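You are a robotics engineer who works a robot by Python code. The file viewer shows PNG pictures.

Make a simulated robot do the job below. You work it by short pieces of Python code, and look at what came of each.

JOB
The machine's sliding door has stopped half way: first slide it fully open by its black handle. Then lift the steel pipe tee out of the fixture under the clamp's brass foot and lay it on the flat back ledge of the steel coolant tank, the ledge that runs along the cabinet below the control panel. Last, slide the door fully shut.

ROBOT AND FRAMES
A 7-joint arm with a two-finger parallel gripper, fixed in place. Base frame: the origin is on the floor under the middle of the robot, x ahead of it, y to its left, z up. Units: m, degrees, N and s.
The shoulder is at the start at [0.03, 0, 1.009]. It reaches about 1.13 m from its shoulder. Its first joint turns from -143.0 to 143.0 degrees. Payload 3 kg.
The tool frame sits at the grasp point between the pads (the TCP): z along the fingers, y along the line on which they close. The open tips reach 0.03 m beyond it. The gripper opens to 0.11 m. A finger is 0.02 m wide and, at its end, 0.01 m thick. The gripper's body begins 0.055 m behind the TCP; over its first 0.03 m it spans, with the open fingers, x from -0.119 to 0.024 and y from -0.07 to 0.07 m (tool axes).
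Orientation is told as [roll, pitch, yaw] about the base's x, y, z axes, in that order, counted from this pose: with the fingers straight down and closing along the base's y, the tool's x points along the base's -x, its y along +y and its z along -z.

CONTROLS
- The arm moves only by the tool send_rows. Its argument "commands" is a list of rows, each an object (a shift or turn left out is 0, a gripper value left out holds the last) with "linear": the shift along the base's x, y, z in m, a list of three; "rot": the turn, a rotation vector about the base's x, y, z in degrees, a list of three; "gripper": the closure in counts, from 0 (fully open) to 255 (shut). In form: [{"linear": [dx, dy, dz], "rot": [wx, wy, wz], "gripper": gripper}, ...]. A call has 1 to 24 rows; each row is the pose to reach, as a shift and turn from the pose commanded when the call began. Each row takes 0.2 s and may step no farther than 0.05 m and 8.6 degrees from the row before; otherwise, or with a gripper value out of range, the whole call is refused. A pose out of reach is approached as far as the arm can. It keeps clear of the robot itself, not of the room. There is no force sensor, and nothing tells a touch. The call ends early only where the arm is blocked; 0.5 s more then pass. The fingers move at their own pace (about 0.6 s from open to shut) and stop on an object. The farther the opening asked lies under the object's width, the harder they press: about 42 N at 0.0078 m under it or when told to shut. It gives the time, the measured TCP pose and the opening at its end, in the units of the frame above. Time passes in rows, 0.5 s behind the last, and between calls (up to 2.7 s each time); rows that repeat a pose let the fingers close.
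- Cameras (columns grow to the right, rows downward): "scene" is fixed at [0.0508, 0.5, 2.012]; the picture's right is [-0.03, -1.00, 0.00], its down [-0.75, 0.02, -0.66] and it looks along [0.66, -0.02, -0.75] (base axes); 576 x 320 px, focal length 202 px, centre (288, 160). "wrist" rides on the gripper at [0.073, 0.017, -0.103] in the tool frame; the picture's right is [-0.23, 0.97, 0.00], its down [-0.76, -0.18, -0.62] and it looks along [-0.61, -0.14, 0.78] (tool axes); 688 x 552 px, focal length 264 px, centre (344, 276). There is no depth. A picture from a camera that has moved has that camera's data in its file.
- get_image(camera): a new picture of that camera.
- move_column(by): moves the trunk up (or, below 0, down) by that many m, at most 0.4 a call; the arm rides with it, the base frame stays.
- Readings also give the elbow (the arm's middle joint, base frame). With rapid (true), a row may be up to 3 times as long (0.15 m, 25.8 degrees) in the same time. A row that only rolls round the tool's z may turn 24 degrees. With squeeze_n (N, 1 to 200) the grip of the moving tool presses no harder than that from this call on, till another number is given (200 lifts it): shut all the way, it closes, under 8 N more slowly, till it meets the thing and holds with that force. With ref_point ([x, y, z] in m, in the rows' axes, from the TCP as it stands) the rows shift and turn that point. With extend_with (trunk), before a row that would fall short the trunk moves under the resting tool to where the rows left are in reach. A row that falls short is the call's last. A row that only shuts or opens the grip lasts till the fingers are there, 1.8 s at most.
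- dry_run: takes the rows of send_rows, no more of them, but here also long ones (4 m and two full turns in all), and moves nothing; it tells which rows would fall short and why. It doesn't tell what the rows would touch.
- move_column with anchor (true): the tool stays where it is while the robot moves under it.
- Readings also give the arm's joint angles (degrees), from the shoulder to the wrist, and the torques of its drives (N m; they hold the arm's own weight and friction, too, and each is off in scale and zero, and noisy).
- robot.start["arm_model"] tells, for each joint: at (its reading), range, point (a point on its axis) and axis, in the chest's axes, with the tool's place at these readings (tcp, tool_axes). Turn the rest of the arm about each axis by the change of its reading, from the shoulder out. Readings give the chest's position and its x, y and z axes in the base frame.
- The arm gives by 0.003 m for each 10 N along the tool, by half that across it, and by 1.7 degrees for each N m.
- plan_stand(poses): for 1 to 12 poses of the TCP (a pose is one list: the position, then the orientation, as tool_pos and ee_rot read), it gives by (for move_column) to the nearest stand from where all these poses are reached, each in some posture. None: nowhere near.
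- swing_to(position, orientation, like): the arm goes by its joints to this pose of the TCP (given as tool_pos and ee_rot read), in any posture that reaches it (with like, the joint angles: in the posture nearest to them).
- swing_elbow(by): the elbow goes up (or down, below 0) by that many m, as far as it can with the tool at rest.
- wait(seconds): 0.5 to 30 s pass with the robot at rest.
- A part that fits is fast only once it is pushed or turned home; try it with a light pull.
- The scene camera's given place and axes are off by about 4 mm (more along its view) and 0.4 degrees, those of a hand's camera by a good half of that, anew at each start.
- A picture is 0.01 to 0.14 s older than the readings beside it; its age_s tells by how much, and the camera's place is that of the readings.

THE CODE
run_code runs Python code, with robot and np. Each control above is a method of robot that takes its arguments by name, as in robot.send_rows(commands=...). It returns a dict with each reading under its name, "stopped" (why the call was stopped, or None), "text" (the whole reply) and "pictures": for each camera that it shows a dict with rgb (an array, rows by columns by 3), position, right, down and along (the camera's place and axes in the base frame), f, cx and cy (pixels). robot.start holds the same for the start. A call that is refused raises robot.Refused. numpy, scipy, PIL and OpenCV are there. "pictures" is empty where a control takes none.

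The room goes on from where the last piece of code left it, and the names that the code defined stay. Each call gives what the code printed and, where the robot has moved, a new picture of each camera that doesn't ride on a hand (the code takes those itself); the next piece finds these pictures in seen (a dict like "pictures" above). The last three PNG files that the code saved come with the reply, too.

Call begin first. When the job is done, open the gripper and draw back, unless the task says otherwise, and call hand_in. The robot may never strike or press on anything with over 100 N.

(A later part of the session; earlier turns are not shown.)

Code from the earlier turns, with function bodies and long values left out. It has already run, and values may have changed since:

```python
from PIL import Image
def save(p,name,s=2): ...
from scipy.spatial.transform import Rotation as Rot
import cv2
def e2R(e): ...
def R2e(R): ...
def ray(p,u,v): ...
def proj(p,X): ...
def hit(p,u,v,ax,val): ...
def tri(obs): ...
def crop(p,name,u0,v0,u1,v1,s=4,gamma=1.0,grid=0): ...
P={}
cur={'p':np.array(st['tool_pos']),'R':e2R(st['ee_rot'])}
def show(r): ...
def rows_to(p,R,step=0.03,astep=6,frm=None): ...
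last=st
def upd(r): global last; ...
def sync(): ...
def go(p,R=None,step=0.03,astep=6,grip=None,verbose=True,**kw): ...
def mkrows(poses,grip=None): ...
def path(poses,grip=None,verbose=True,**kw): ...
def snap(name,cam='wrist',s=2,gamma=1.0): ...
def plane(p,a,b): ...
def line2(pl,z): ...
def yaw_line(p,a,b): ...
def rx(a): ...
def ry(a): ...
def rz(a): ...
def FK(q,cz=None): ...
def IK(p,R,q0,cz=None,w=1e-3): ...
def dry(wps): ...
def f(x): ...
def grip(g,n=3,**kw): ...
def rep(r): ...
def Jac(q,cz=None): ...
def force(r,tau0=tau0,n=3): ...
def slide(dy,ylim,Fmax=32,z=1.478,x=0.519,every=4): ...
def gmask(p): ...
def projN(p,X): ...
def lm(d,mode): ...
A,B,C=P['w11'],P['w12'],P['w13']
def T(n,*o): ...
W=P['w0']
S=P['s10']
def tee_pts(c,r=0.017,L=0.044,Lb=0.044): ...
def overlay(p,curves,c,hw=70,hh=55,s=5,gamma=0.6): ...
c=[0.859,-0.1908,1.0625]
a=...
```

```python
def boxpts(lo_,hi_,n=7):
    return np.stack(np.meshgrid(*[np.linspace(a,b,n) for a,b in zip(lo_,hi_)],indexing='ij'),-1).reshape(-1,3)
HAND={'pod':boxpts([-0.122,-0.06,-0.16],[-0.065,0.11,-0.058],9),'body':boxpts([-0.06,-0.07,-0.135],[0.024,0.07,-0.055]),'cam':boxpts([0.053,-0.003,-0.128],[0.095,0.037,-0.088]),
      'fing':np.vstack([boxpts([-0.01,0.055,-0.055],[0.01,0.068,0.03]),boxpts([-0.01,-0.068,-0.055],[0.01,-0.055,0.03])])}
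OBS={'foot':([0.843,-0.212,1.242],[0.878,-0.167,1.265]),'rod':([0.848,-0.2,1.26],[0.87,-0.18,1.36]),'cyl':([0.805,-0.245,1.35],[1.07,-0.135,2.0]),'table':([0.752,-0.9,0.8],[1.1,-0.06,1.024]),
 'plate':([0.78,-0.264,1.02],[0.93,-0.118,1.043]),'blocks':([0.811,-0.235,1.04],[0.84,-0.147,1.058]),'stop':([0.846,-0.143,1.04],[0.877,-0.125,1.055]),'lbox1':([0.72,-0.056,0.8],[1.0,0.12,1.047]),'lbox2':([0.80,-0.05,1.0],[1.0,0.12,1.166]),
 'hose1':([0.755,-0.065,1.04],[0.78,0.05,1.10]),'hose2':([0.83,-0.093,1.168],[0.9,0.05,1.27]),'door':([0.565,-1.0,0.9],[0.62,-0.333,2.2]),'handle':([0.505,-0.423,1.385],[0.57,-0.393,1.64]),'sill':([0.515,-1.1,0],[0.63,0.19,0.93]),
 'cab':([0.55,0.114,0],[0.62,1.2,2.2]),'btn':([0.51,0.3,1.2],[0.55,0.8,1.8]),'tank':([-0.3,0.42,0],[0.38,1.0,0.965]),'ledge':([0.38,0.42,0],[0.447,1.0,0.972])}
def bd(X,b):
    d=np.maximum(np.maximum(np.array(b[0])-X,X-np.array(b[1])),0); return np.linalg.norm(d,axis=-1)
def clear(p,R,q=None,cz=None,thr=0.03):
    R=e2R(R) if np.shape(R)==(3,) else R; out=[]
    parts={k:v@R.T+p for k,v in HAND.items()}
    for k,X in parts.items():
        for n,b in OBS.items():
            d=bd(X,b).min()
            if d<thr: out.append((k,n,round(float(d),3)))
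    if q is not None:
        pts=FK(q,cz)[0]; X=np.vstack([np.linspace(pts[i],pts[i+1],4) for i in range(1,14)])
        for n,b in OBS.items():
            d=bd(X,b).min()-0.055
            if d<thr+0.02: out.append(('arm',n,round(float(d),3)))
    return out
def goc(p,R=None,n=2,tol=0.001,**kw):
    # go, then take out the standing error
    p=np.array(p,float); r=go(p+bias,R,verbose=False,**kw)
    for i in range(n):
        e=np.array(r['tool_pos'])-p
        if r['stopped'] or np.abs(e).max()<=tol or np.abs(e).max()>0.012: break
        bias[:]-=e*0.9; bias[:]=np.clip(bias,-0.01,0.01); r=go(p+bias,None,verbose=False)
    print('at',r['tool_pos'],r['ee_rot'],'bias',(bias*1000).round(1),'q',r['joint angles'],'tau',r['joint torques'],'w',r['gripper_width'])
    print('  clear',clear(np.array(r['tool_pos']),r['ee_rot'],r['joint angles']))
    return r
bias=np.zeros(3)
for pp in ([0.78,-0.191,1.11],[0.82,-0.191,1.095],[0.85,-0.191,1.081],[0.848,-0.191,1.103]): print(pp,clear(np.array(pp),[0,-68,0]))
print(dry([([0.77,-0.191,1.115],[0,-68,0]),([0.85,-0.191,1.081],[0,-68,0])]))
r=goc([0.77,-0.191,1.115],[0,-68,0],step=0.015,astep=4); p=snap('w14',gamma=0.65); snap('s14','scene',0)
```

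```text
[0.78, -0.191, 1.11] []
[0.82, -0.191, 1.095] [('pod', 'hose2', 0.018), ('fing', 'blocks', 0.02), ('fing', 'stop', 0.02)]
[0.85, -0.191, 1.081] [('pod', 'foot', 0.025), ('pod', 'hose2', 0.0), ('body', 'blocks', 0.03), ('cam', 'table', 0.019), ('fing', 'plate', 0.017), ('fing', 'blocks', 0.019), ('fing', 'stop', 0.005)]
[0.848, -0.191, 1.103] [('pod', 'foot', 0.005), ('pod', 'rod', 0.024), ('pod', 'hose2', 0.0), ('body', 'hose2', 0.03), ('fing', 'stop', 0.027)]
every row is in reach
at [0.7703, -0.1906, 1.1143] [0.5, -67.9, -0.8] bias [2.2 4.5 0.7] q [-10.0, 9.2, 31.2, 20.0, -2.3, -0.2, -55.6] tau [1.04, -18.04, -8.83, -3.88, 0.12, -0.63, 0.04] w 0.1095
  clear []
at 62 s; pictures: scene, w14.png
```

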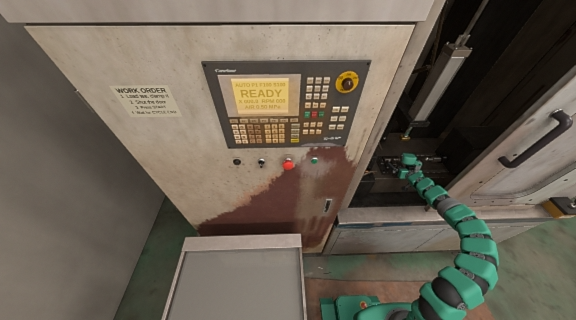

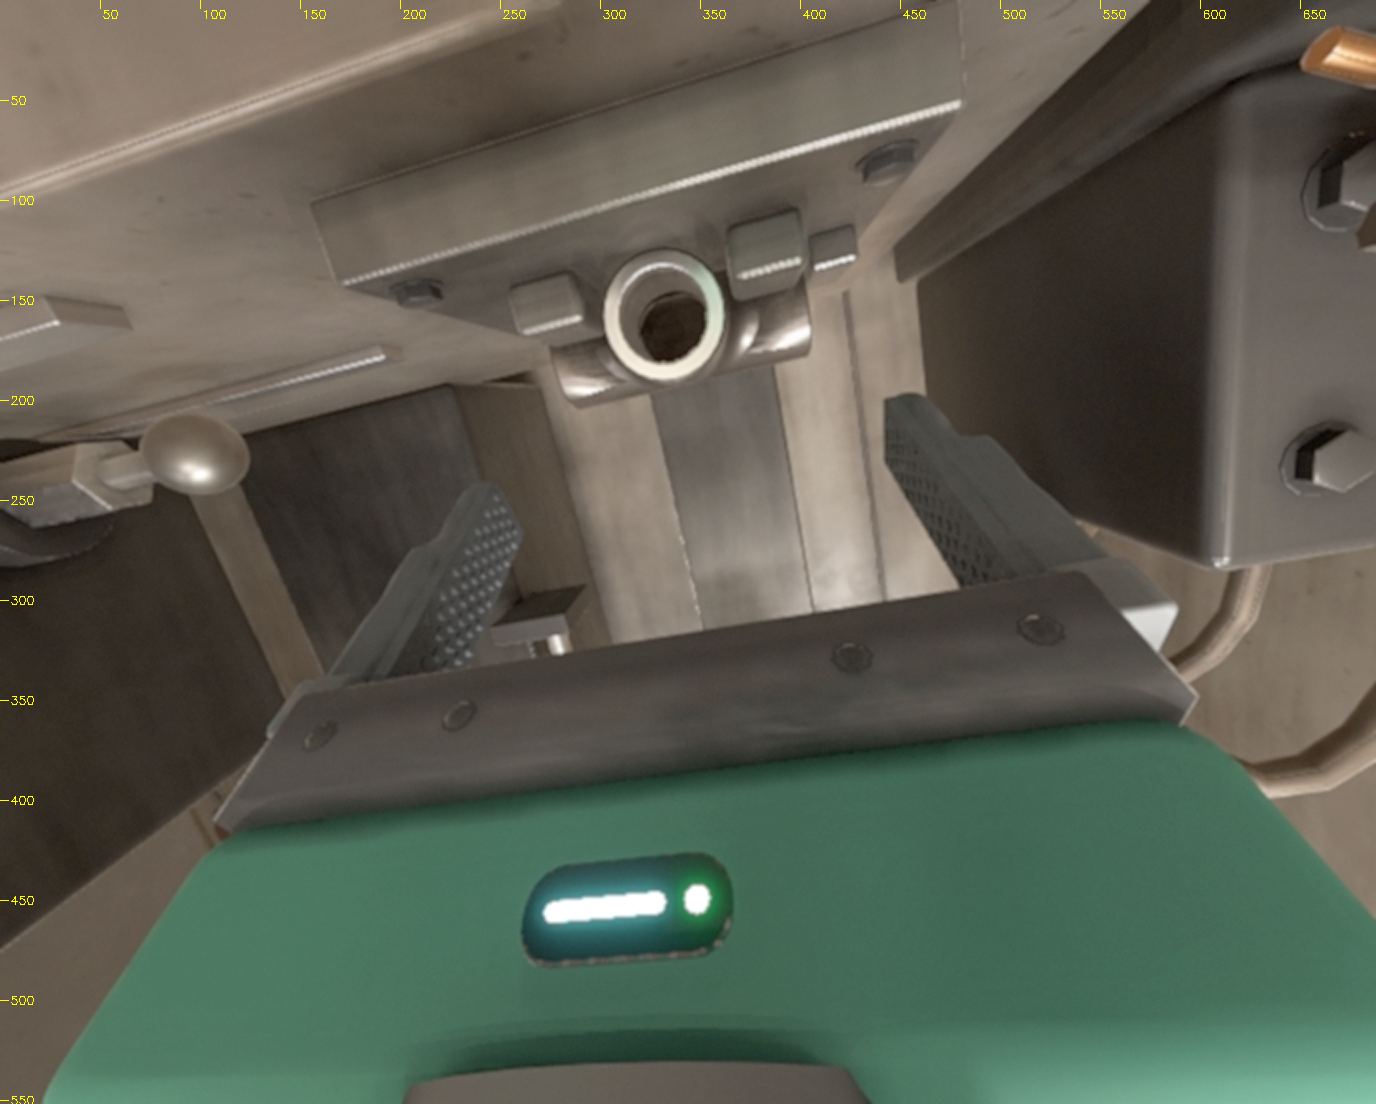

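```python
D=P['w14']
T('ring',(B,318.5,173),(C,356.2,154.8),(D,332.5,157.5))
T('plate FL top',(B,352,125),(C,435.5,87.5),(D,480.5,51.5))
T('plate FR top',(B,263,167),(C,267,133.5),(D,171.5,142))
T('blockL front top',(B,336.5,159.5),(C,389,138.3),(D,385,134))
T('blockR front top',(B,298.5,175.5),(C,321.7,155),(D,276,161.5))
T('stop front top',(B,360.5,162.7),(C,410.3,147.3),(D,418,131.7))
Rr=e2R(D['e'])
for X in ([0.01,-0.055,0.03],[-0.01,-0.055,0.03],[0.01,0.055,0.03],[-0.01,0.055,0.03],[0.01,0.065,0.03]): print(X,proj(D,np.array(D['tcp'])+Rr@X))
print('cam in tool',Rr.T@(D['position']-np.array(D['tcp'])))
c=[0.861,-0.1908,1.0635]
fp=[[np.array(D['tcp'])+Rr@np.array([a,s_*0.055,b]) for a,b in((0.01,-0.02),(0.01,0.03),(-0.01,0.03),(-0.01,-0.02))] for s_ in(-1,1)]
Image.fromarray(np.hstack([overlay(p,tee_pts(c,0.0185,0.0475,0.0475),c) for p in (B,C)])).save('c.png')
Image.fromarray(overlay(D,tee_pts(c,0.0185,0.0475,0.0475)+fp,[0.86,-0.19,1.085],hw=160,hh=105,s=4,gamma=0.8)).save('d.png')
```

```text
ring [ 0.8186 -0.1912  1.0617] [[np.float64(0.8), np.float64(-0.9)], [np.float64(-0.1), np.float64(-0.5)], [np.float64(-1.8), np.float64(2.9)]]
plate FL top [ 0.782  -0.1182  1.0414] 
plate FR top [ 0.785  -0.2651  1.0403] [[np.float64(0.7), np.float64(0.0)], [np.float64(0.2), np.float64(-0.2)], [np.float64(-2.7), np.float64(0.4)]]
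blockL front top [ 0.8131 -0.1582  1.0568] [[np.float64(0.3), np.float64(-0.3)], [np.float64(-0.0), np.float64(-0.3)], [np.float64(-0.7), np.float64(1.3)]]
blockR front top [ 0.8147 -0.2241  1.0559] [[np.float64(0.5), np.float64(-0.4)], [np.float64(0.1), np.float64(-0.2)], [np.float64(-1.4), np.float64(1.2)]]
stop front top [ 0.8481 -0.1339  1.054 ] [[np.float64(0.2), np.float64(-0.7)], [np.float64(0.4), np.float64(0.2)], [np.float64(-1.3), np.float64(1.2)]]
[0.01, -0.055, 0.03] [246.06028134 236.45654258]
[-0.01, -0.055, 0.03] [260.60847562 263.94945937]
[0.01, 0.055, 0.03] [442.17114372 193.79459228]
[-0.01, 0.055, 0.03] [442.21658498 227.57727595]
[0.01, 0.065, 0.03] [462.18680804 189.44038535]
cam in tool [ 0.07161682  0.01668997 -0.10313455]
at 62 s; pictures: c.png, d.png
```

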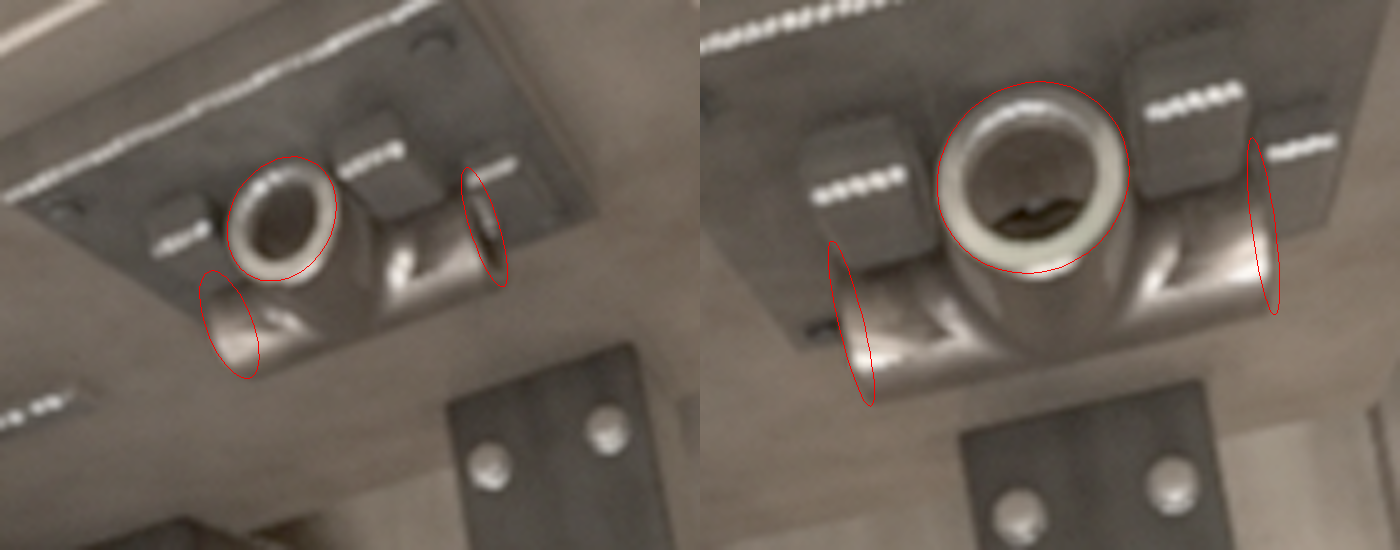

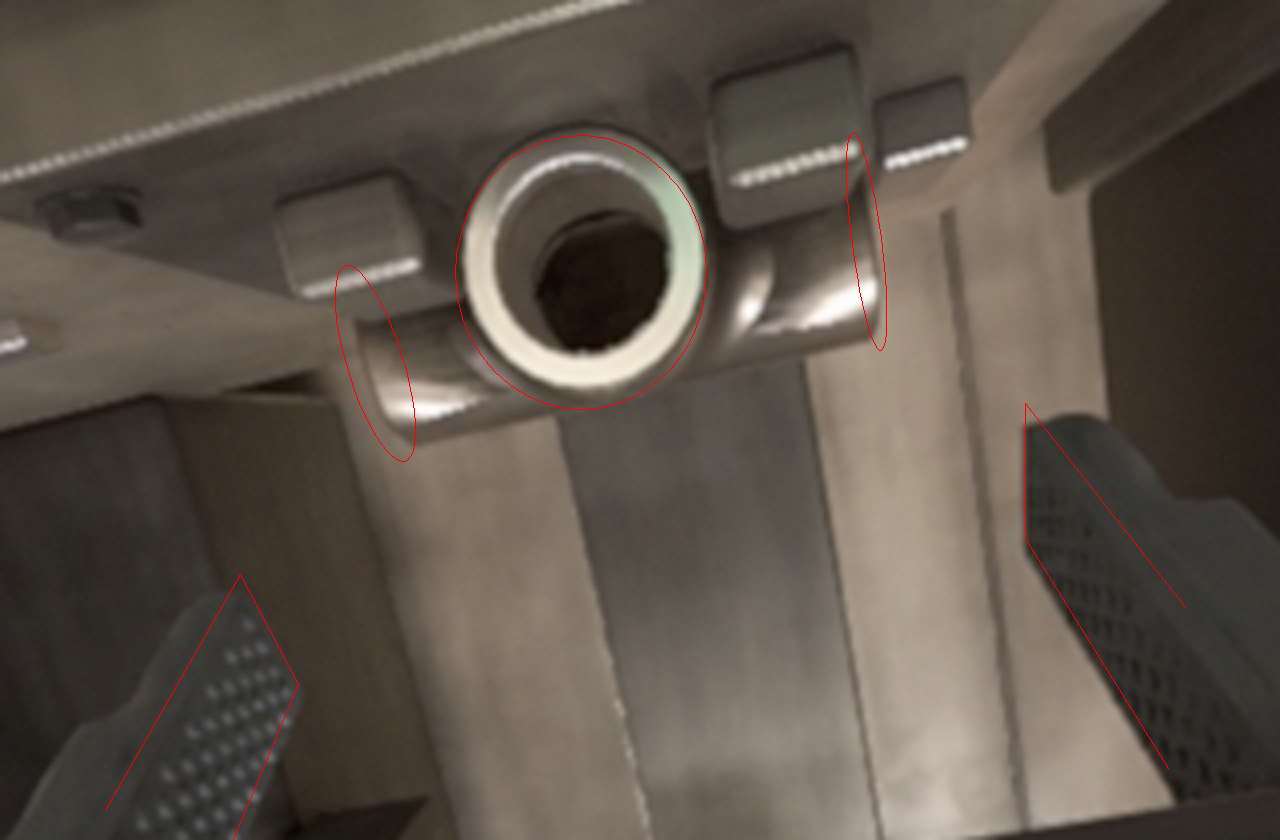

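```python
HAND['pod']=np.vstack([boxpts([-0.120,-0.07,-0.085],[-0.065,0.07,-0.055],7),boxpts([-0.125,-0.06,-0.16],[-0.065,0.105,-0.085],7)])
for pp in ([0.852,-0.190,1.078],[0.850,-0.190,1.099]): print(pp,clear(np.array(pp),[0,-70,0]))
r=goc([0.815,-0.190,1.091],[0,-70,0],step=0.008,astep=2); p=snap('w15',s=0); snap('s15','scene',0)
c=[0.862,-0.190,1.061]
Image.fromarray(overlay(p,tee_pts(c,0.018,0.046,0.046),[0.86,-0.19,1.07],hw=200,hh=125,s=3,gamma=0.8)).save('d.png')
crop(P['s15'],'c.png',360,105,470,195,10,0.6,10)
```

```text
[0.852, -0.19, 1.078] [('pod', 'hose2', 0.015), ('body', 'blocks', 0.025), ('cam', 'table', 0.013), ('fing', 'plate', 0.015), ('fing', 'blocks', 0.017), ('fing', 'stop', 0.003)]
[0.85, -0.19, 1.099] [('pod', 'foot', 0.012), ('pod', 'hose2', 0.017), ('body', 'hose2', 0.029), ('cam', 'table', 0.023), ('fing', 'stop', 0.024)]
at [0.814, -0.1907, 1.0892] [0.7, -69.7, -0.6] bias [1.4 5.  1.4] q [-25.0, 11.4, 36.7, 14.3, 29.2, 2.8, -89.6] tau [0.82, -16.34, -11.07, -4.11, 0.41, 0.05, 0.06] w 0.1095
  clear [('fing', 'plate', 0.026), ('fing', 'blocks', 0.015), ('fing', 'stop', 0.016)]
at 66 s; pictures: scene, d.png, c.png
```

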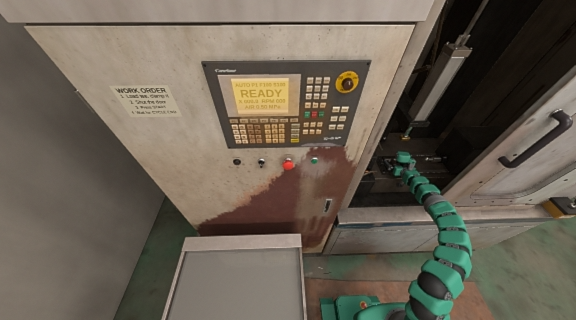

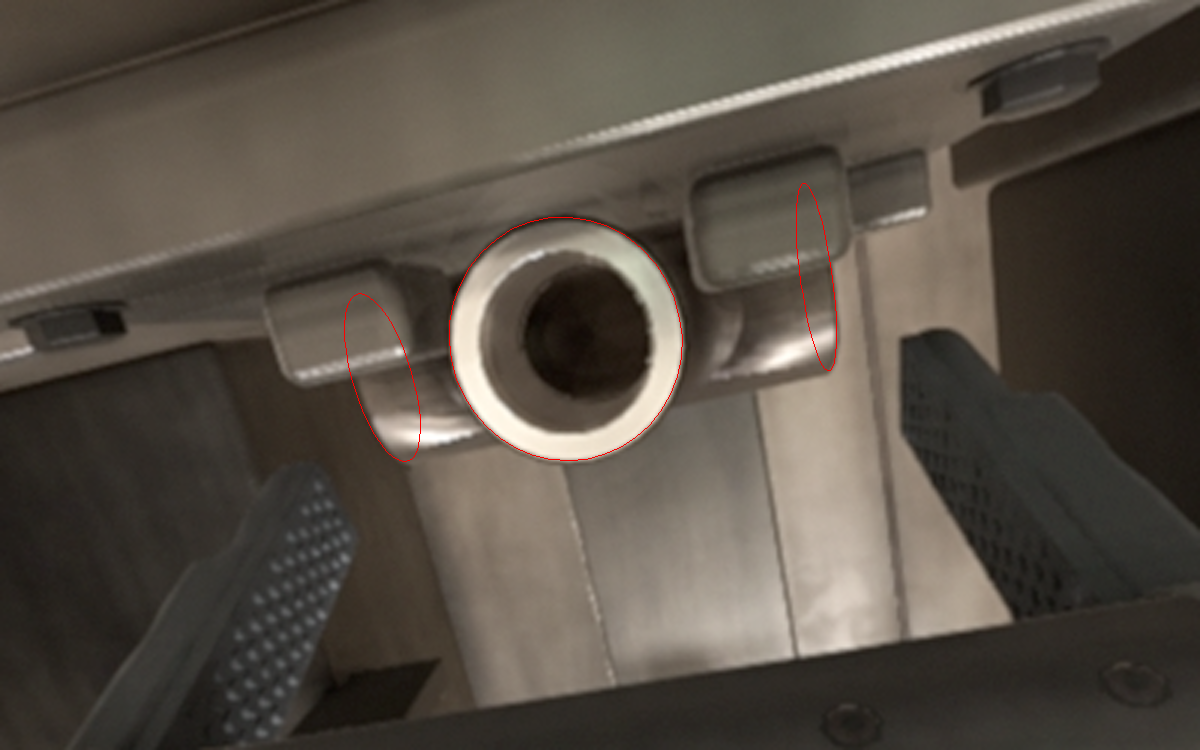

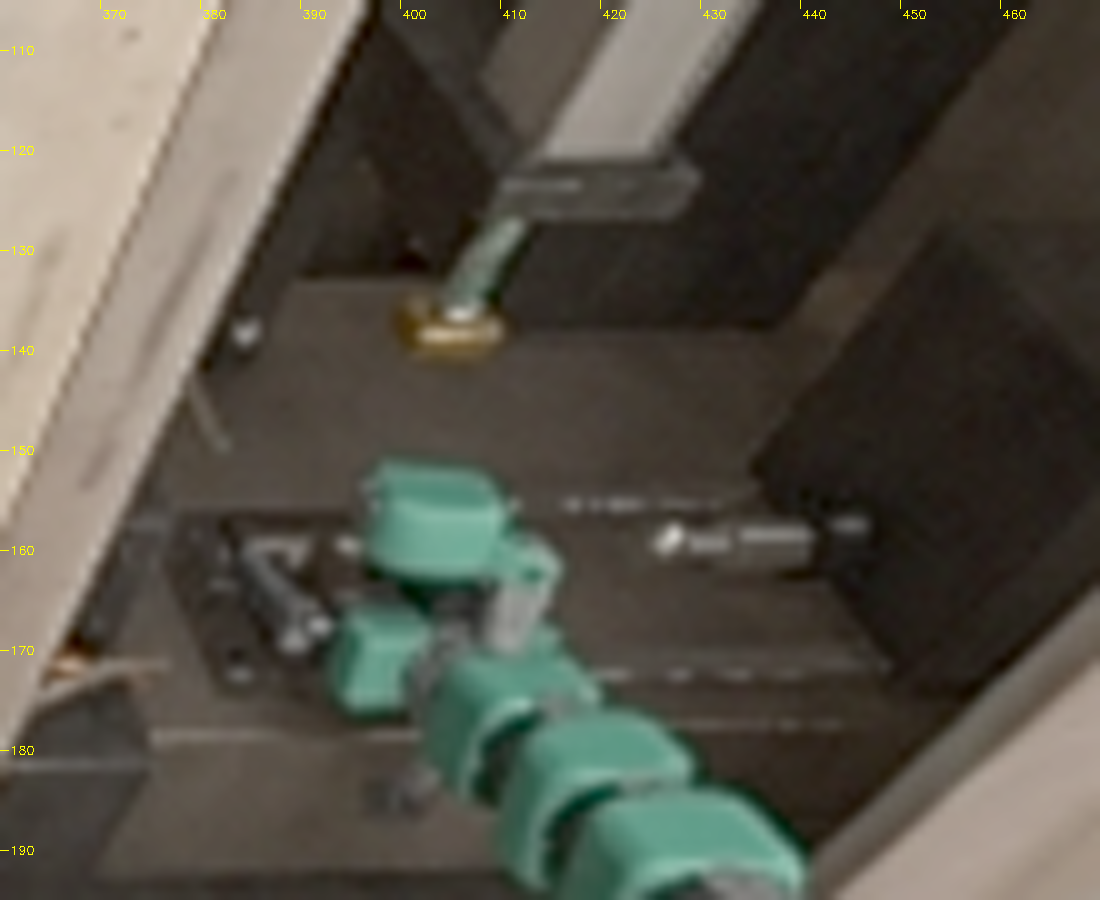

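```python
print(last['text'])
print(FK(last['joint angles'])[0].round(3))
print(dry([(np.array(p_)+bias,[0,-70,0]) for p_ in([0.835,-0.19,1.083],[0.852,-0.190,1.078],[0.851,-0.19,1.099],[0.80,-0.19,1.115],[0.70,-0.17,1.16])]))
q=np.array(last['joint angles'])
for p_ in([0.835,-0.19,1.083],[0.852,-0.190,1.078],[0.851,-0.19,1.099],[0.80,-0.19,1.115]):
    q,a,b=IK(p_,[0,-70,0],q); print(q.round(1),a,b,clear(np.array(p_),[0,-70,0],q,thr=0.01),np.linalg.svd(Jac(q))[1].round(2))
```

```text
t: 65.6
tool_pos: [0.814, -0.1907, 1.0892]
ee_rot: [0.7, -69.7, -0.6]
gripper_width: 0.1095
joint angles: [-25.0, 11.4, 36.7, 14.3, 29.2, 2.8, -89.6]
joint torques: [0.82, -16.34, -11.07, -4.11, 0.41, 0.05, 0.06]
elbow: [0.3697, -0.1619, 1.2521]
joints allow a turn about the tool's z of: [320.0, -80.0]
trunk travel left (down, up): [-0.297, 0.193]
chest position: [0.001, 0.0008, 1.006]
chest axes: [[1.0, 0.0, -0.0007], [0.0, 1.0, 0.0], [0.0007, 0.0, 1.0]]
[[ 0.031  0.     0.92 ]
 [ 0.031  0.     1.004]
 [ 0.044  0.006  1.075]
 [ 0.069  0.018  1.141]
 [ 0.106  0.035  1.201]
 [ 0.153  0.01   1.249]
 [ 0.193 -0.048  1.266]
 [ 0.245 -0.097  1.272]
 [ 0.305 -0.136  1.268]
 [ 0.371 -0.161  1.253]
 [ 0.438 -0.171  1.228]
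 [ 0.497 -0.18   1.206]
 [ 0.564 -0.187  1.181]
 [ 0.631 -0.19   1.156]
 [ 0.687 -0.189  1.135]]
every row is in reach
[-27.6  13.6  35.8  12.2  35.5   4.4 -90. ] 2.584231525354485e-08 9.144939110937683e-06 [('fing', 'stop', 0.008)] [5.51 3.76 2.64 0.72 0.19 0.14]
[-27.3  15.6  34.2  10.9  40.4   5.6 -88.6] 1.9923853651494276e-08 4.138016654183814e-06 [('fing', 'stop', 0.003)] [5.51 3.79 2.66 0.74 0.2  0.14]
[-24.1  14.9  32.1  11.8  36.8   5.1 -84.3] 1.1519723183127768e-08 1.1264311547475524e-05 [] [5.61 3.69 2.62 0.72 0.22 0.13]
[-18.6  10.2  34.1  16.7  29.9   1.3 -89.6] 4.720854037899705e-08 9.411173401616398e-06 [] [5.6  3.69 2.55 0.67 0.24 0.14]
at 66 s; pictures: scene
```

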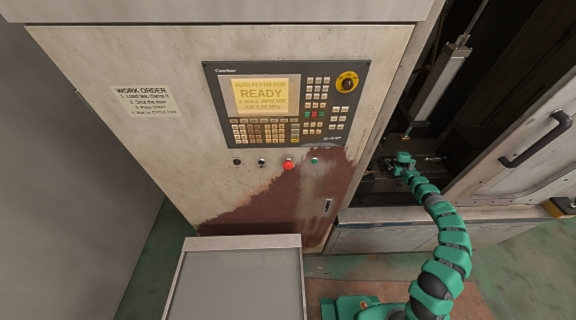

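```python
r=goc([0.84,-0.190,1.085],[0,-70,0],step=0.005,n=1)
r=goc([0.852,-0.190,1.079],[0,-70,0],step=0.004,n=1); p=snap('w16',s=0); snap('s16','scene',0)
Image.fromarray(overlay(p,tee_pts(c,0.018,0.046,0.046),[0.86,-0.19,1.07],hw=200,hh=125,s=3,gamma=0.8)).save('d.png')
crop(P['s16'],'c.png',360,105,470,195,8,0.6,10)
```

```text
at [0.8402, -0.1887, 1.0854] [0.6, -69.7, -0.6] bias [2.  6.3 1.7] q [-22.4, 14.1, 32.5, 13.3, 44.5, 4.1, -94.7] tau [0.46, -16.63, -9.36, -5.23, 0.44, 0.2, -0.01] w 0.1095
  clear [('pod', 'foot', 0.028), ('pod', 'hose2', 0.026), ('cam', 'table', 0.027), ('fing', 'plate', 0.022), ('fing', 'blocks', 0.019), ('fing', 'stop', 0.011)]
at [0.8536, -0.1899, 1.0781] [0.6, -69.8, -0.6] bias [3.1 5.1 1.3] q [-21.0, 15.6, 30.6, 12.7, 49.7, 4.9, -95.0] tau [0.11, -19.19, -9.2, -3.58, 0.67, 0.05, 0.02] w 0.1095
  clear [('pod', 'hose2', 0.013), ('body', 'blocks', 0.024), ('cam', 'table', 0.012), ('fing', 'plate', 0.015), ('fing', 'blocks', 0.018), ('fing', 'stop', 0.004), ('arm', 'table', 0.049), ('arm', 'plate', 0.042)]
at 70 s; pictures: scene, d.png, c.png
```

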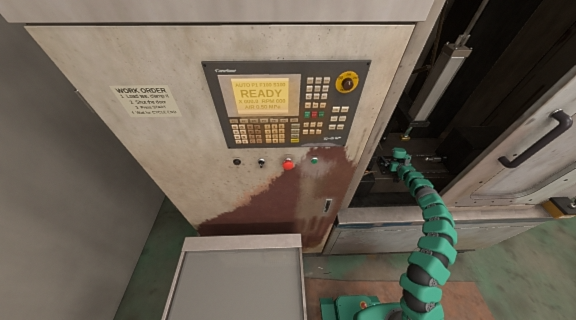

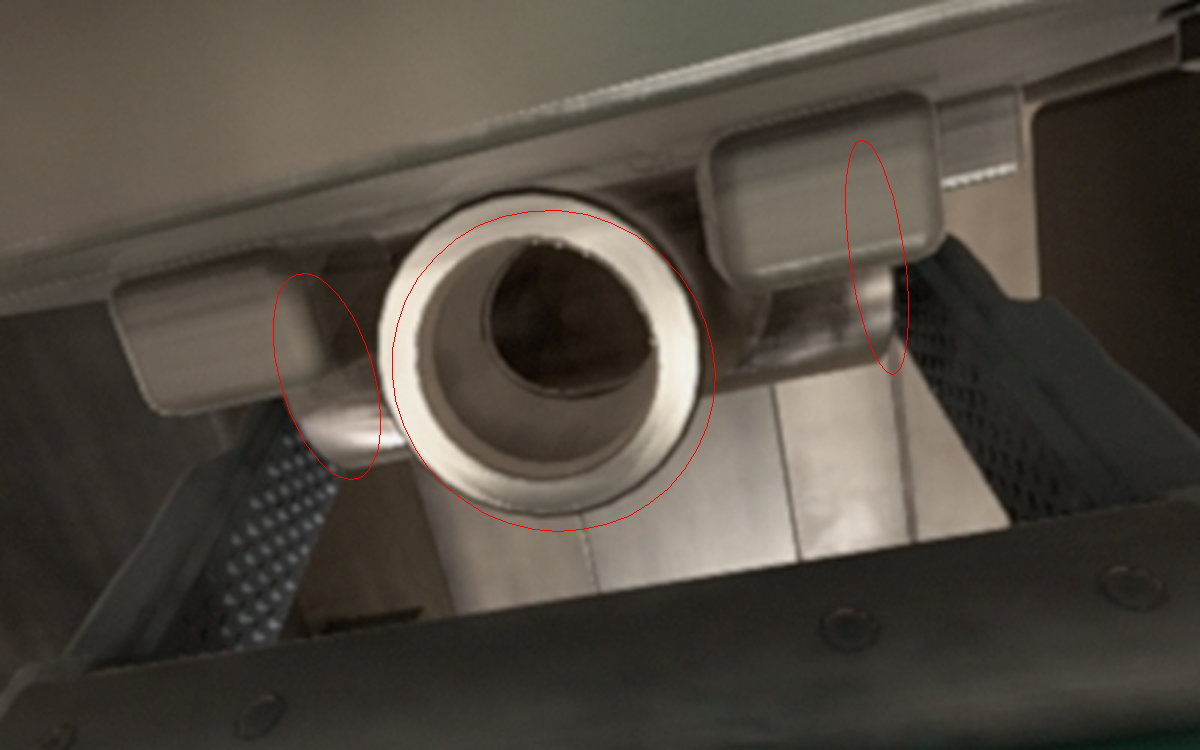

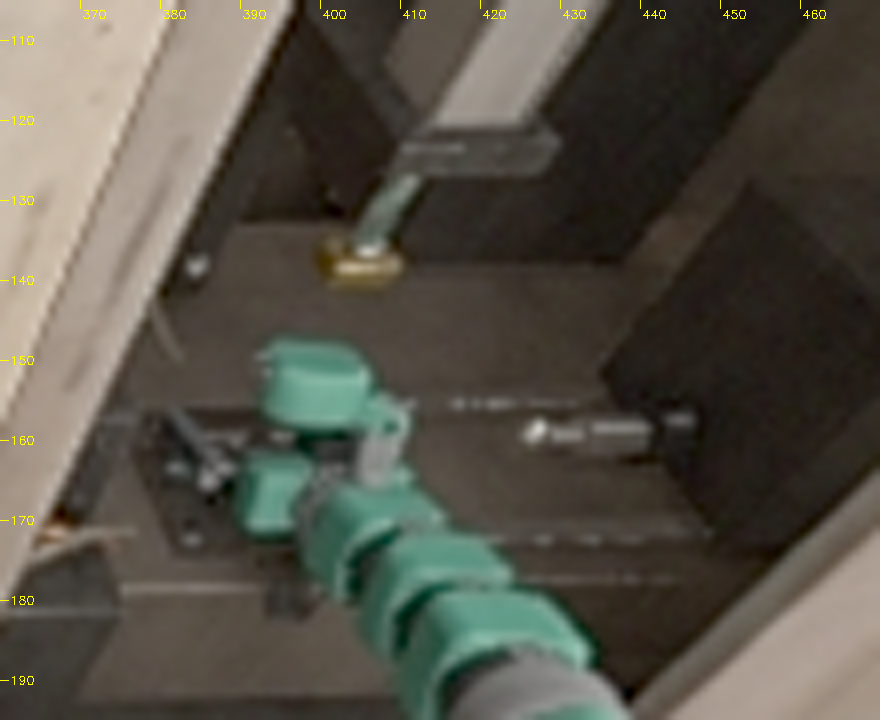

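```python
r=go(cur['p']+[-0.001,-0.001,-0.0035],step=0.002); tau_b=np.array(r['joint torques']); snap('w17',s=0)
r=grip(255,7,squeeze_n=45); p=snap('w18',s=0); print(force(r,tau_b))
Image.fromarray(np.vstack([overlay(P[n],tee_pts(c,0.018,0.046,0.046),[0.86,-0.19,1.07],hw=200,hh=100,s=3,gamma=0.8) for n in('w17','w18')])).save('d.png')
```

```text
{'stopped': None, 't': 70.5, 'tool_pos': [0.8518, -0.191, 1.0766], 'ee_rot': [0.6, -69.7, -0.5], 'gripper_width': 0.1095, 'joint angles': [-21.7, 15.5, 31.2, 12.6, 49.5, 4.9, -95.6], 'joint torques': [0.63, -18.24, -9.05, -4.6, 0.56, 0.07, 0.05], 'elbow': [0.4128, -0.1417, 1.2439], 'trunk travel left (down, up)': [-0.297, 0.193]}
err [-0.0023 -0.0051 -0.0002]
{'stopped': None, 't': 72.2, 'tool_pos': [0.8511, -0.1909, 1.0756], 'ee_rot': [0.5, -69.7, -0.3], 'gripper_width': 0.0949, 'joint angles': [-21.6, 15.5, 31.2, 12.6, 49.4, 4.9, -95.5], 'joint torques': [0.94, -18.28, -9.13, -4.12, 0.59, 0.39, 0.04], 'elbow': [0.4128, -0.1417, 1.2439], 'trunk travel left (down, up)': [-0.297, 0.193]}
err [-0.003  -0.005  -0.0012]
(array([-1.8,  0.3,  0.3]), array([ 0.2,  0.6, -0.4,  0.1,  0.1,  0.2, -0. ]))
at 72 s; pictures: scene, d.png
```

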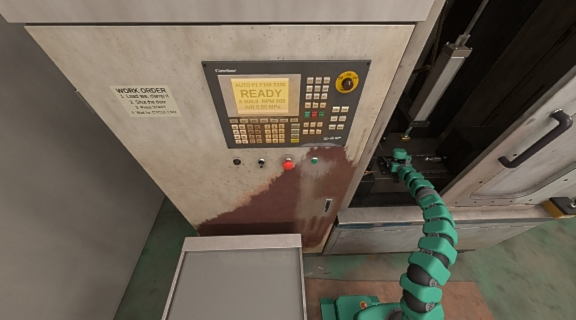

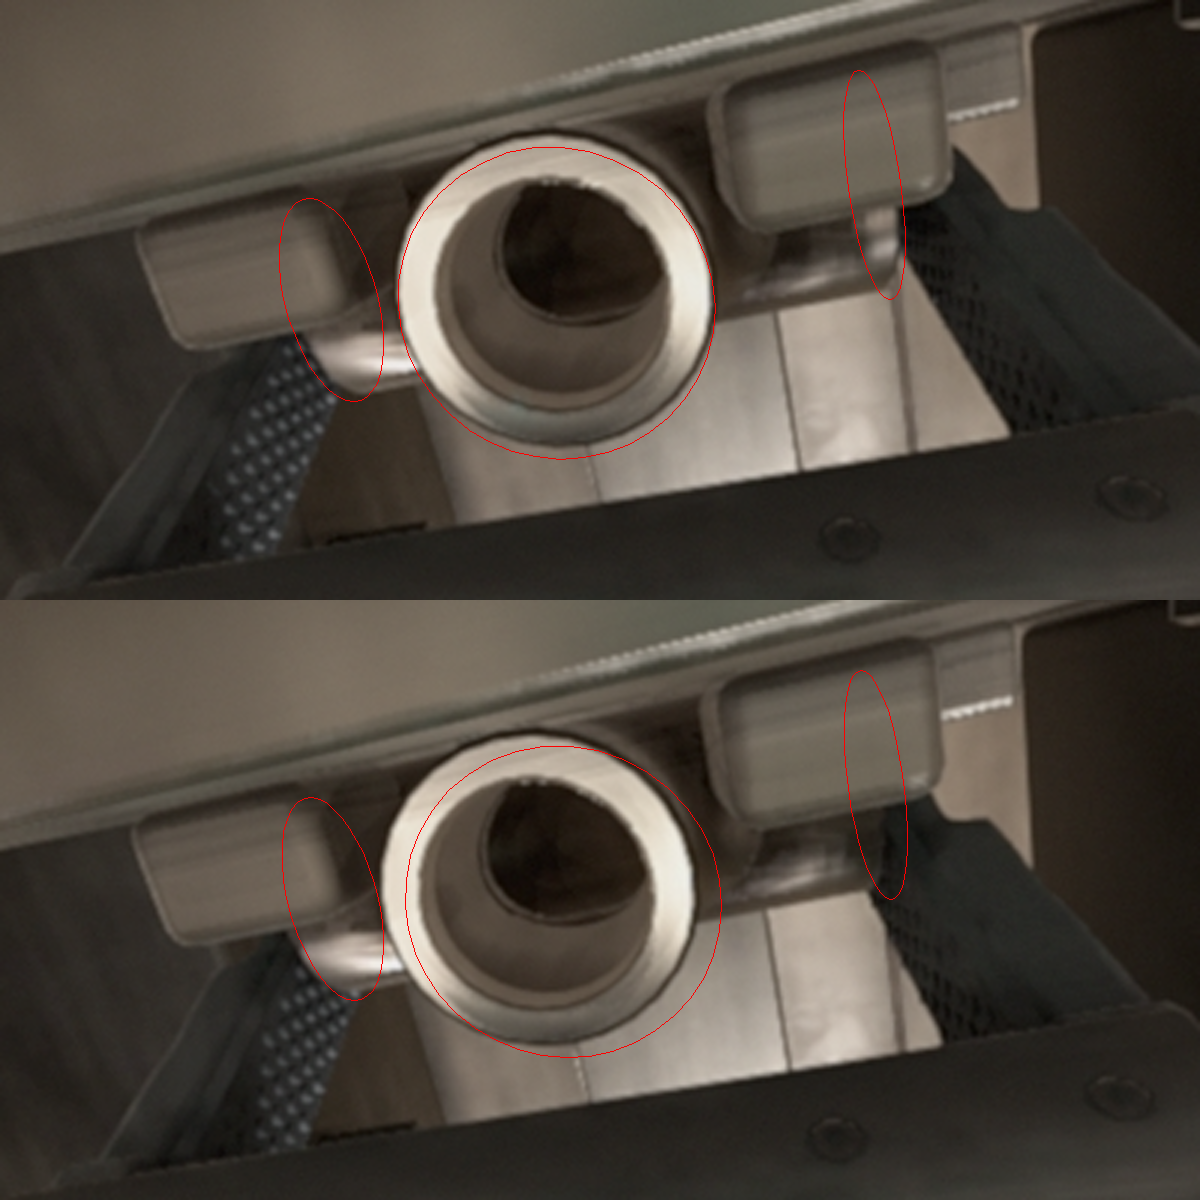

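```python
pg=np.array(last['tool_pos']); Rg=e2R(last['ee_rot'])
for i in range(3):
    r=go(cur['p']+[0,0,0.007],step=0.003,verbose=False); F=force(r,tau_b)[0]; print(r['tool_pos'],r['gripper_width'],F,r['joint angles'])
    if np.linalg.norm(F)>20 or r['stopped']: break
p=snap('w19',s=0); snap('s19','scene',0)
crop(p,'d.png',140,60,560,330,3,0.8,50)
crop(P['s19'],'c.png',360,105,470,195,8,0.6,10)
```

```text
[0.853, -0.1907, 1.0807] 0.0949 [1.8 0.  5.4] [-20.2, 15.5, 30.3, 12.9, 49.2, 4.8, -94.5]
[0.8517, -0.1911, 1.0895] 0.0949 [-1.7  0.1  5.9] [-18.7, 15.2, 29.3, 13.3, 48.8, 4.6, -93.4]
[0.851, -0.1905, 1.0958] 0.0949 [-0.9  0.2  5.8] [-17.6, 15.1, 28.5, 13.5, 48.6, 4.5, -92.5]
at 76 s; pictures: scene, d.png, c.png
```

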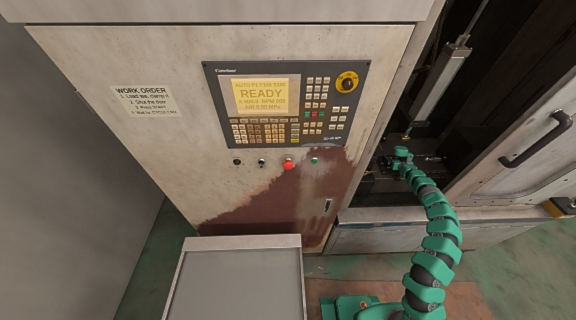

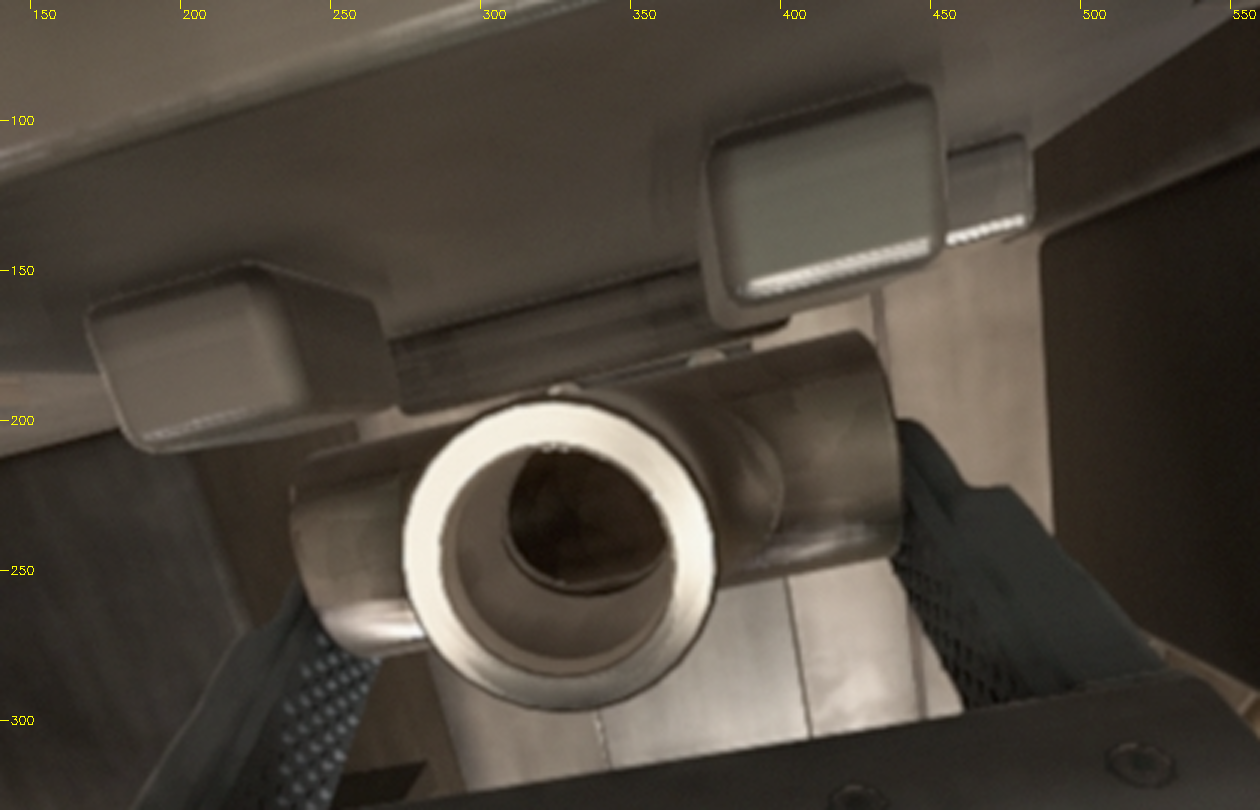

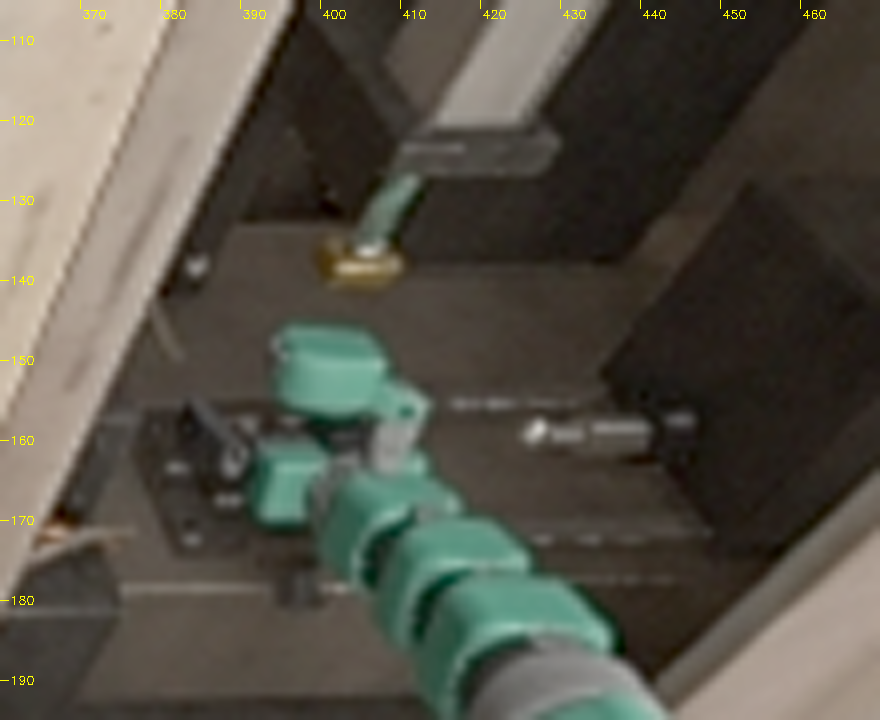

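```python
tee_in_tool=Rg.T@(np.array([0.8615,pg[1],1.0595])-pg); print(tee_in_tool)
print(dry([(np.array(p_)+bias,[0,-70,0]) for p_ in([0.825,-0.19,1.104],[0.76,-0.18,1.14],[0.62,-0.13,1.22],[0.48,-0.08,1.28])]))
r=goc([0.825,-0.190,1.104],[0,-70,0],step=0.005,n=0); print(force(r,tau_b)[0])
r=goc([0.76,-0.18,1.14],[0,-70,0],step=0.012,n=0)
r=goc([0.66,-0.14,1.20],[0,-65,0],step=0.018,n=0); snap('w20',s=1,gamma=0.8)
```

```text
[ 1.14919305e-02 -7.94093971e-05  1.53394663e-02]
every row is in reach
at [0.826, -0.1916, 1.1039] [0.4, -69.5, -0.3] bias [3.1 5.1 1.3] q [-17.6, 12.7, 30.7, 15.3, 45.2, 3.0, -96.2] tau [0.47, -29.15, -12.99, -13.2, 0.62, 0.6, 0.0] w 0.0949
  clear [('pod', 'foot', 0.027), ('fing', 'stop', 0.029)]
[0.5 0.1 5.5]
at [0.7617, -0.1805, 1.139] [0.6, -69.6, -0.4] bias [3.1 5.1 1.3] q [-10.5, 7.7, 32.2, 20.7, 39.2, -1.1, -99.7] tau [0.49, -27.61, -11.29, -8.83, -0.05, 1.29, 0.04] w 0.0949
  clear []
at [0.6594, -0.1399, 1.1971] [0.1, -64.8, 0.3] bias [3.1 5.1 1.3] q [6.1, 3.0, 20.8, 27.8, 51.5, -2.7, -93.8] tau [0.72, -29.14, -4.21, -11.43, -0.42, 0.13, 0.03] w 0.0949
  clear []
at 81 s; pictures: scene, w20.png
```

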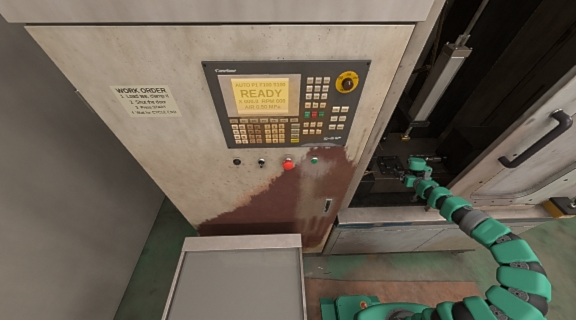

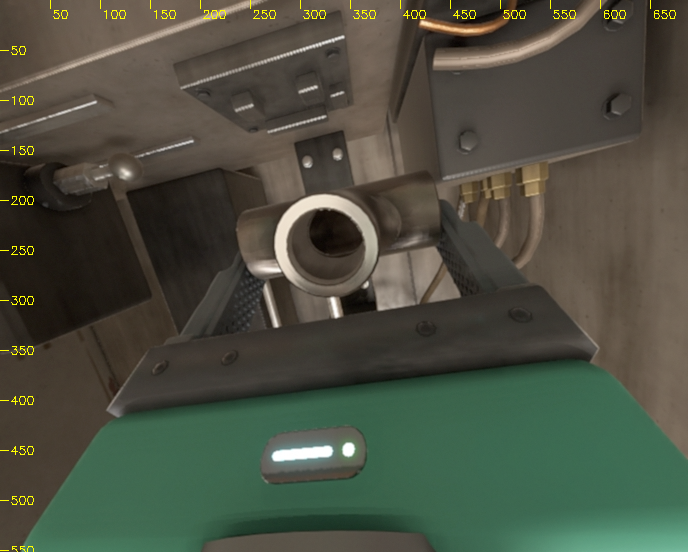

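```python
wps=[([0.55,-0.10,1.25],[0,-50,0]),([0.44,-0.05,1.27],[0,-40,0]),([0.42,0.15,1.25],[0,-40,15]),([0.40,0.35,1.20],[0,-40,20]),([0.39,0.50,1.15],[0,-45,10]),([0.40,0.56,1.10],[0,-55,0]),([0.417,0.56,1.01],[0,-62,0])]
print(dry(wps))
q=np.array(last['joint angles']); pp,RR=cur['p'],cur['R']
for p_,e in wps:
    for x in rows_to(p_,e2R(e),frm=(pp,RR)):
        q,a,b=IK(pp+x['linear'],Rot.from_rotvec(x['rot'],degrees=True).as_matrix()@RR,q)
    pp,RR=np.array(p_),e2R(e)
    print(p_,q.round(0),round(a,3),round(b,1),clear(pp,RR,q,thr=0.06))
```

```text
every row is in reach
[0.55, -0.1, 1.25] [ 22.  -2.  -5.  28.  51.  11. -53.] 0.0 0.0 []
[0.44, -0.05, 1.27] [ 22.  -7. -10.  29.  43.  18. -40.] 0.0 0.0 []
[0.42, 0.15, 1.25] [-10.  -7. -18.  30.  51.  17. -28.] 0.0 0.0 [('pod', 'cab', 0.06)]
[0.4, 0.35, 1.2] [-31.  -3. -28.  26.  57.  16.  -3.] 0.0 0.0 [('pod', 'btn', 0.033)]
[0.39, 0.5, 1.15] [-25.   2. -36.  17.  41.  19.  45.] 0.0 0.0 []
[0.4, 0.56, 1.1] [-26.   9. -36.  12.   3.  22.  84.] 0.0 0.0 []
[0.417, 0.56, 1.01] [-34.  13. -36.  15. -17.  19. 104.] 0.0 0.0 [('body', 'tank', 0.05), ('body', 'ledge', 0.048), ('cam', 'tank', 0.002), ('fing', 'tank', 0.047), ('fing', 'ledge', 0.015), ('arm', 'tank', 0.053), ('arm', 'ledge', 0.076)]
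at 81 s; pictures: scene
```

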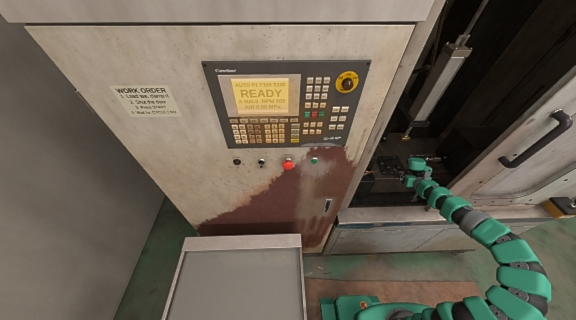

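```python
bias[:]=0
wps=[([0.55,-0.10,1.25],[0,-50,0]),([0.43,-0.05,1.26],[0,-38,0]),([0.39,0.15,1.22],[0,-35,15]),([0.37,0.35,1.16],[0,-35,20]),([0.37,0.50,1.13],[0,-35,10])]
t=dry(wps); print(t)
if t.startswith('every'):
    for p_,e in wps:
        r=goc(p_,e,step=0.022,astep=4,n=0)
        if r['stopped']: break
snap('w21',s=2,gamma=0.9); snap('s21','scene',0)
```

```text
every row is in reach
at [0.5458, -0.105, 1.247] [0.4, -49.7, -0.4] bias [0. 0. 0.] q [27.4, -2.2, -10.4, 28.3, 65.4, 13.4, -61.2] tau [0.2, -19.61, 4.15, -14.16, 1.86, -2.08, 0.04] w 0.0949
  clear []
at [0.4284, -0.0552, 1.2574] [0.0, -37.8, -0.1] bias [0. 0. 0.] q [31.4, -8.0, -18.7, 29.1, 62.9, 22.5, -52.5] tau [0.1, -13.58, 5.13, -12.23, 2.03, -2.26, -0.02] w 0.0949
  clear []
at [0.3878, 0.1461, 1.2178] [0.0, -34.8, 14.8] bias [0. 0. 0.] q [-7.0, -9.1, -29.9, 30.5, 71.6, 23.4, -37.6] tau [0.37, -14.07, 4.13, -8.21, 1.37, -2.7, -0.05] w 0.0949
  clear []
at [0.3655, 0.3455, 1.1596] [0.3, -34.6, 19.9] bias [0. 0. 0.] q [-35.6, -2.8, -29.9, 27.9, 61.2, 17.6, -3.7] tau [-0.15, -18.03, 4.88, -5.37, 0.26, -3.53, 0.01] w 0.0949
  clear []
at [0.365, 0.4959, 1.1291] [0.6, -34.6, 9.8] bias [0. 0. 0.] q [-31.1, 3.9, -30.7, 18.2, 37.0, 19.8, 43.0] tau [0.69, -23.07, 11.54, -7.12, -1.39, -2.69, 0.0] w 0.0949
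  clear []
at 93 s; pictures: scene, w21.png
```

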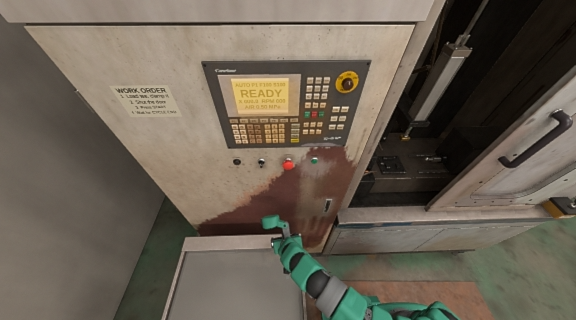

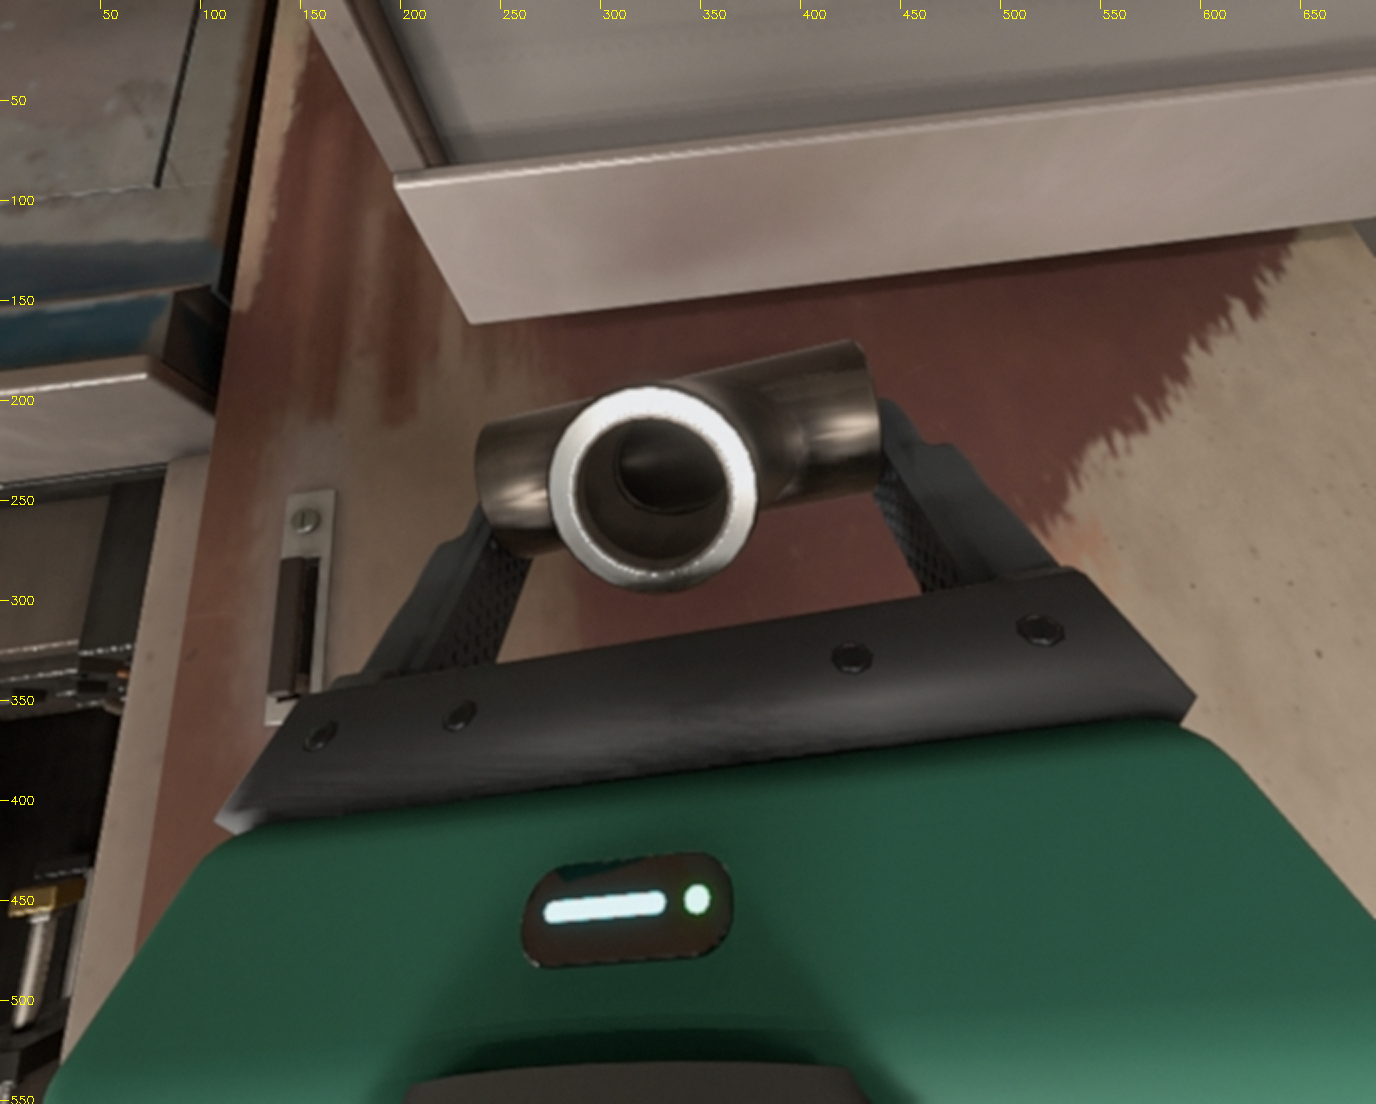

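```python
r=goc([0.36,0.58,1.09],[0,-30,-8],step=0.018,astep=4,n=0); snap('w22',s=2,gamma=0.9); snap('s22','scene',0)
E=P['w21']
T('back right',(E,236,162),(W,596,103.8)); T('front right',(E,197.5,93),(W,608.5,56))
crop(E,'c.png',150,20,300,180,6,0.8,10)
```

```text
at [0.3571, 0.5751, 1.0878] [0.4, -29.5, -8.0] bias [0. 0. 0.] q [-26.0, 13.9, -28.6, 5.9, 9.7, 30.7, 82.6] tau [0.61, -24.49, 11.11, -10.53, -2.21, -1.15, -0.08] w 0.0949
  clear []
back right [0.4458 0.4134 0.9831] 
front right [0.3803 0.4124 0.9806] [[np.float64(-1.4), np.float64(-1.8)], [np.float64(0.4), np.float64(0.7)]]
at 94 s; pictures: scene, w22.png, c.png
```

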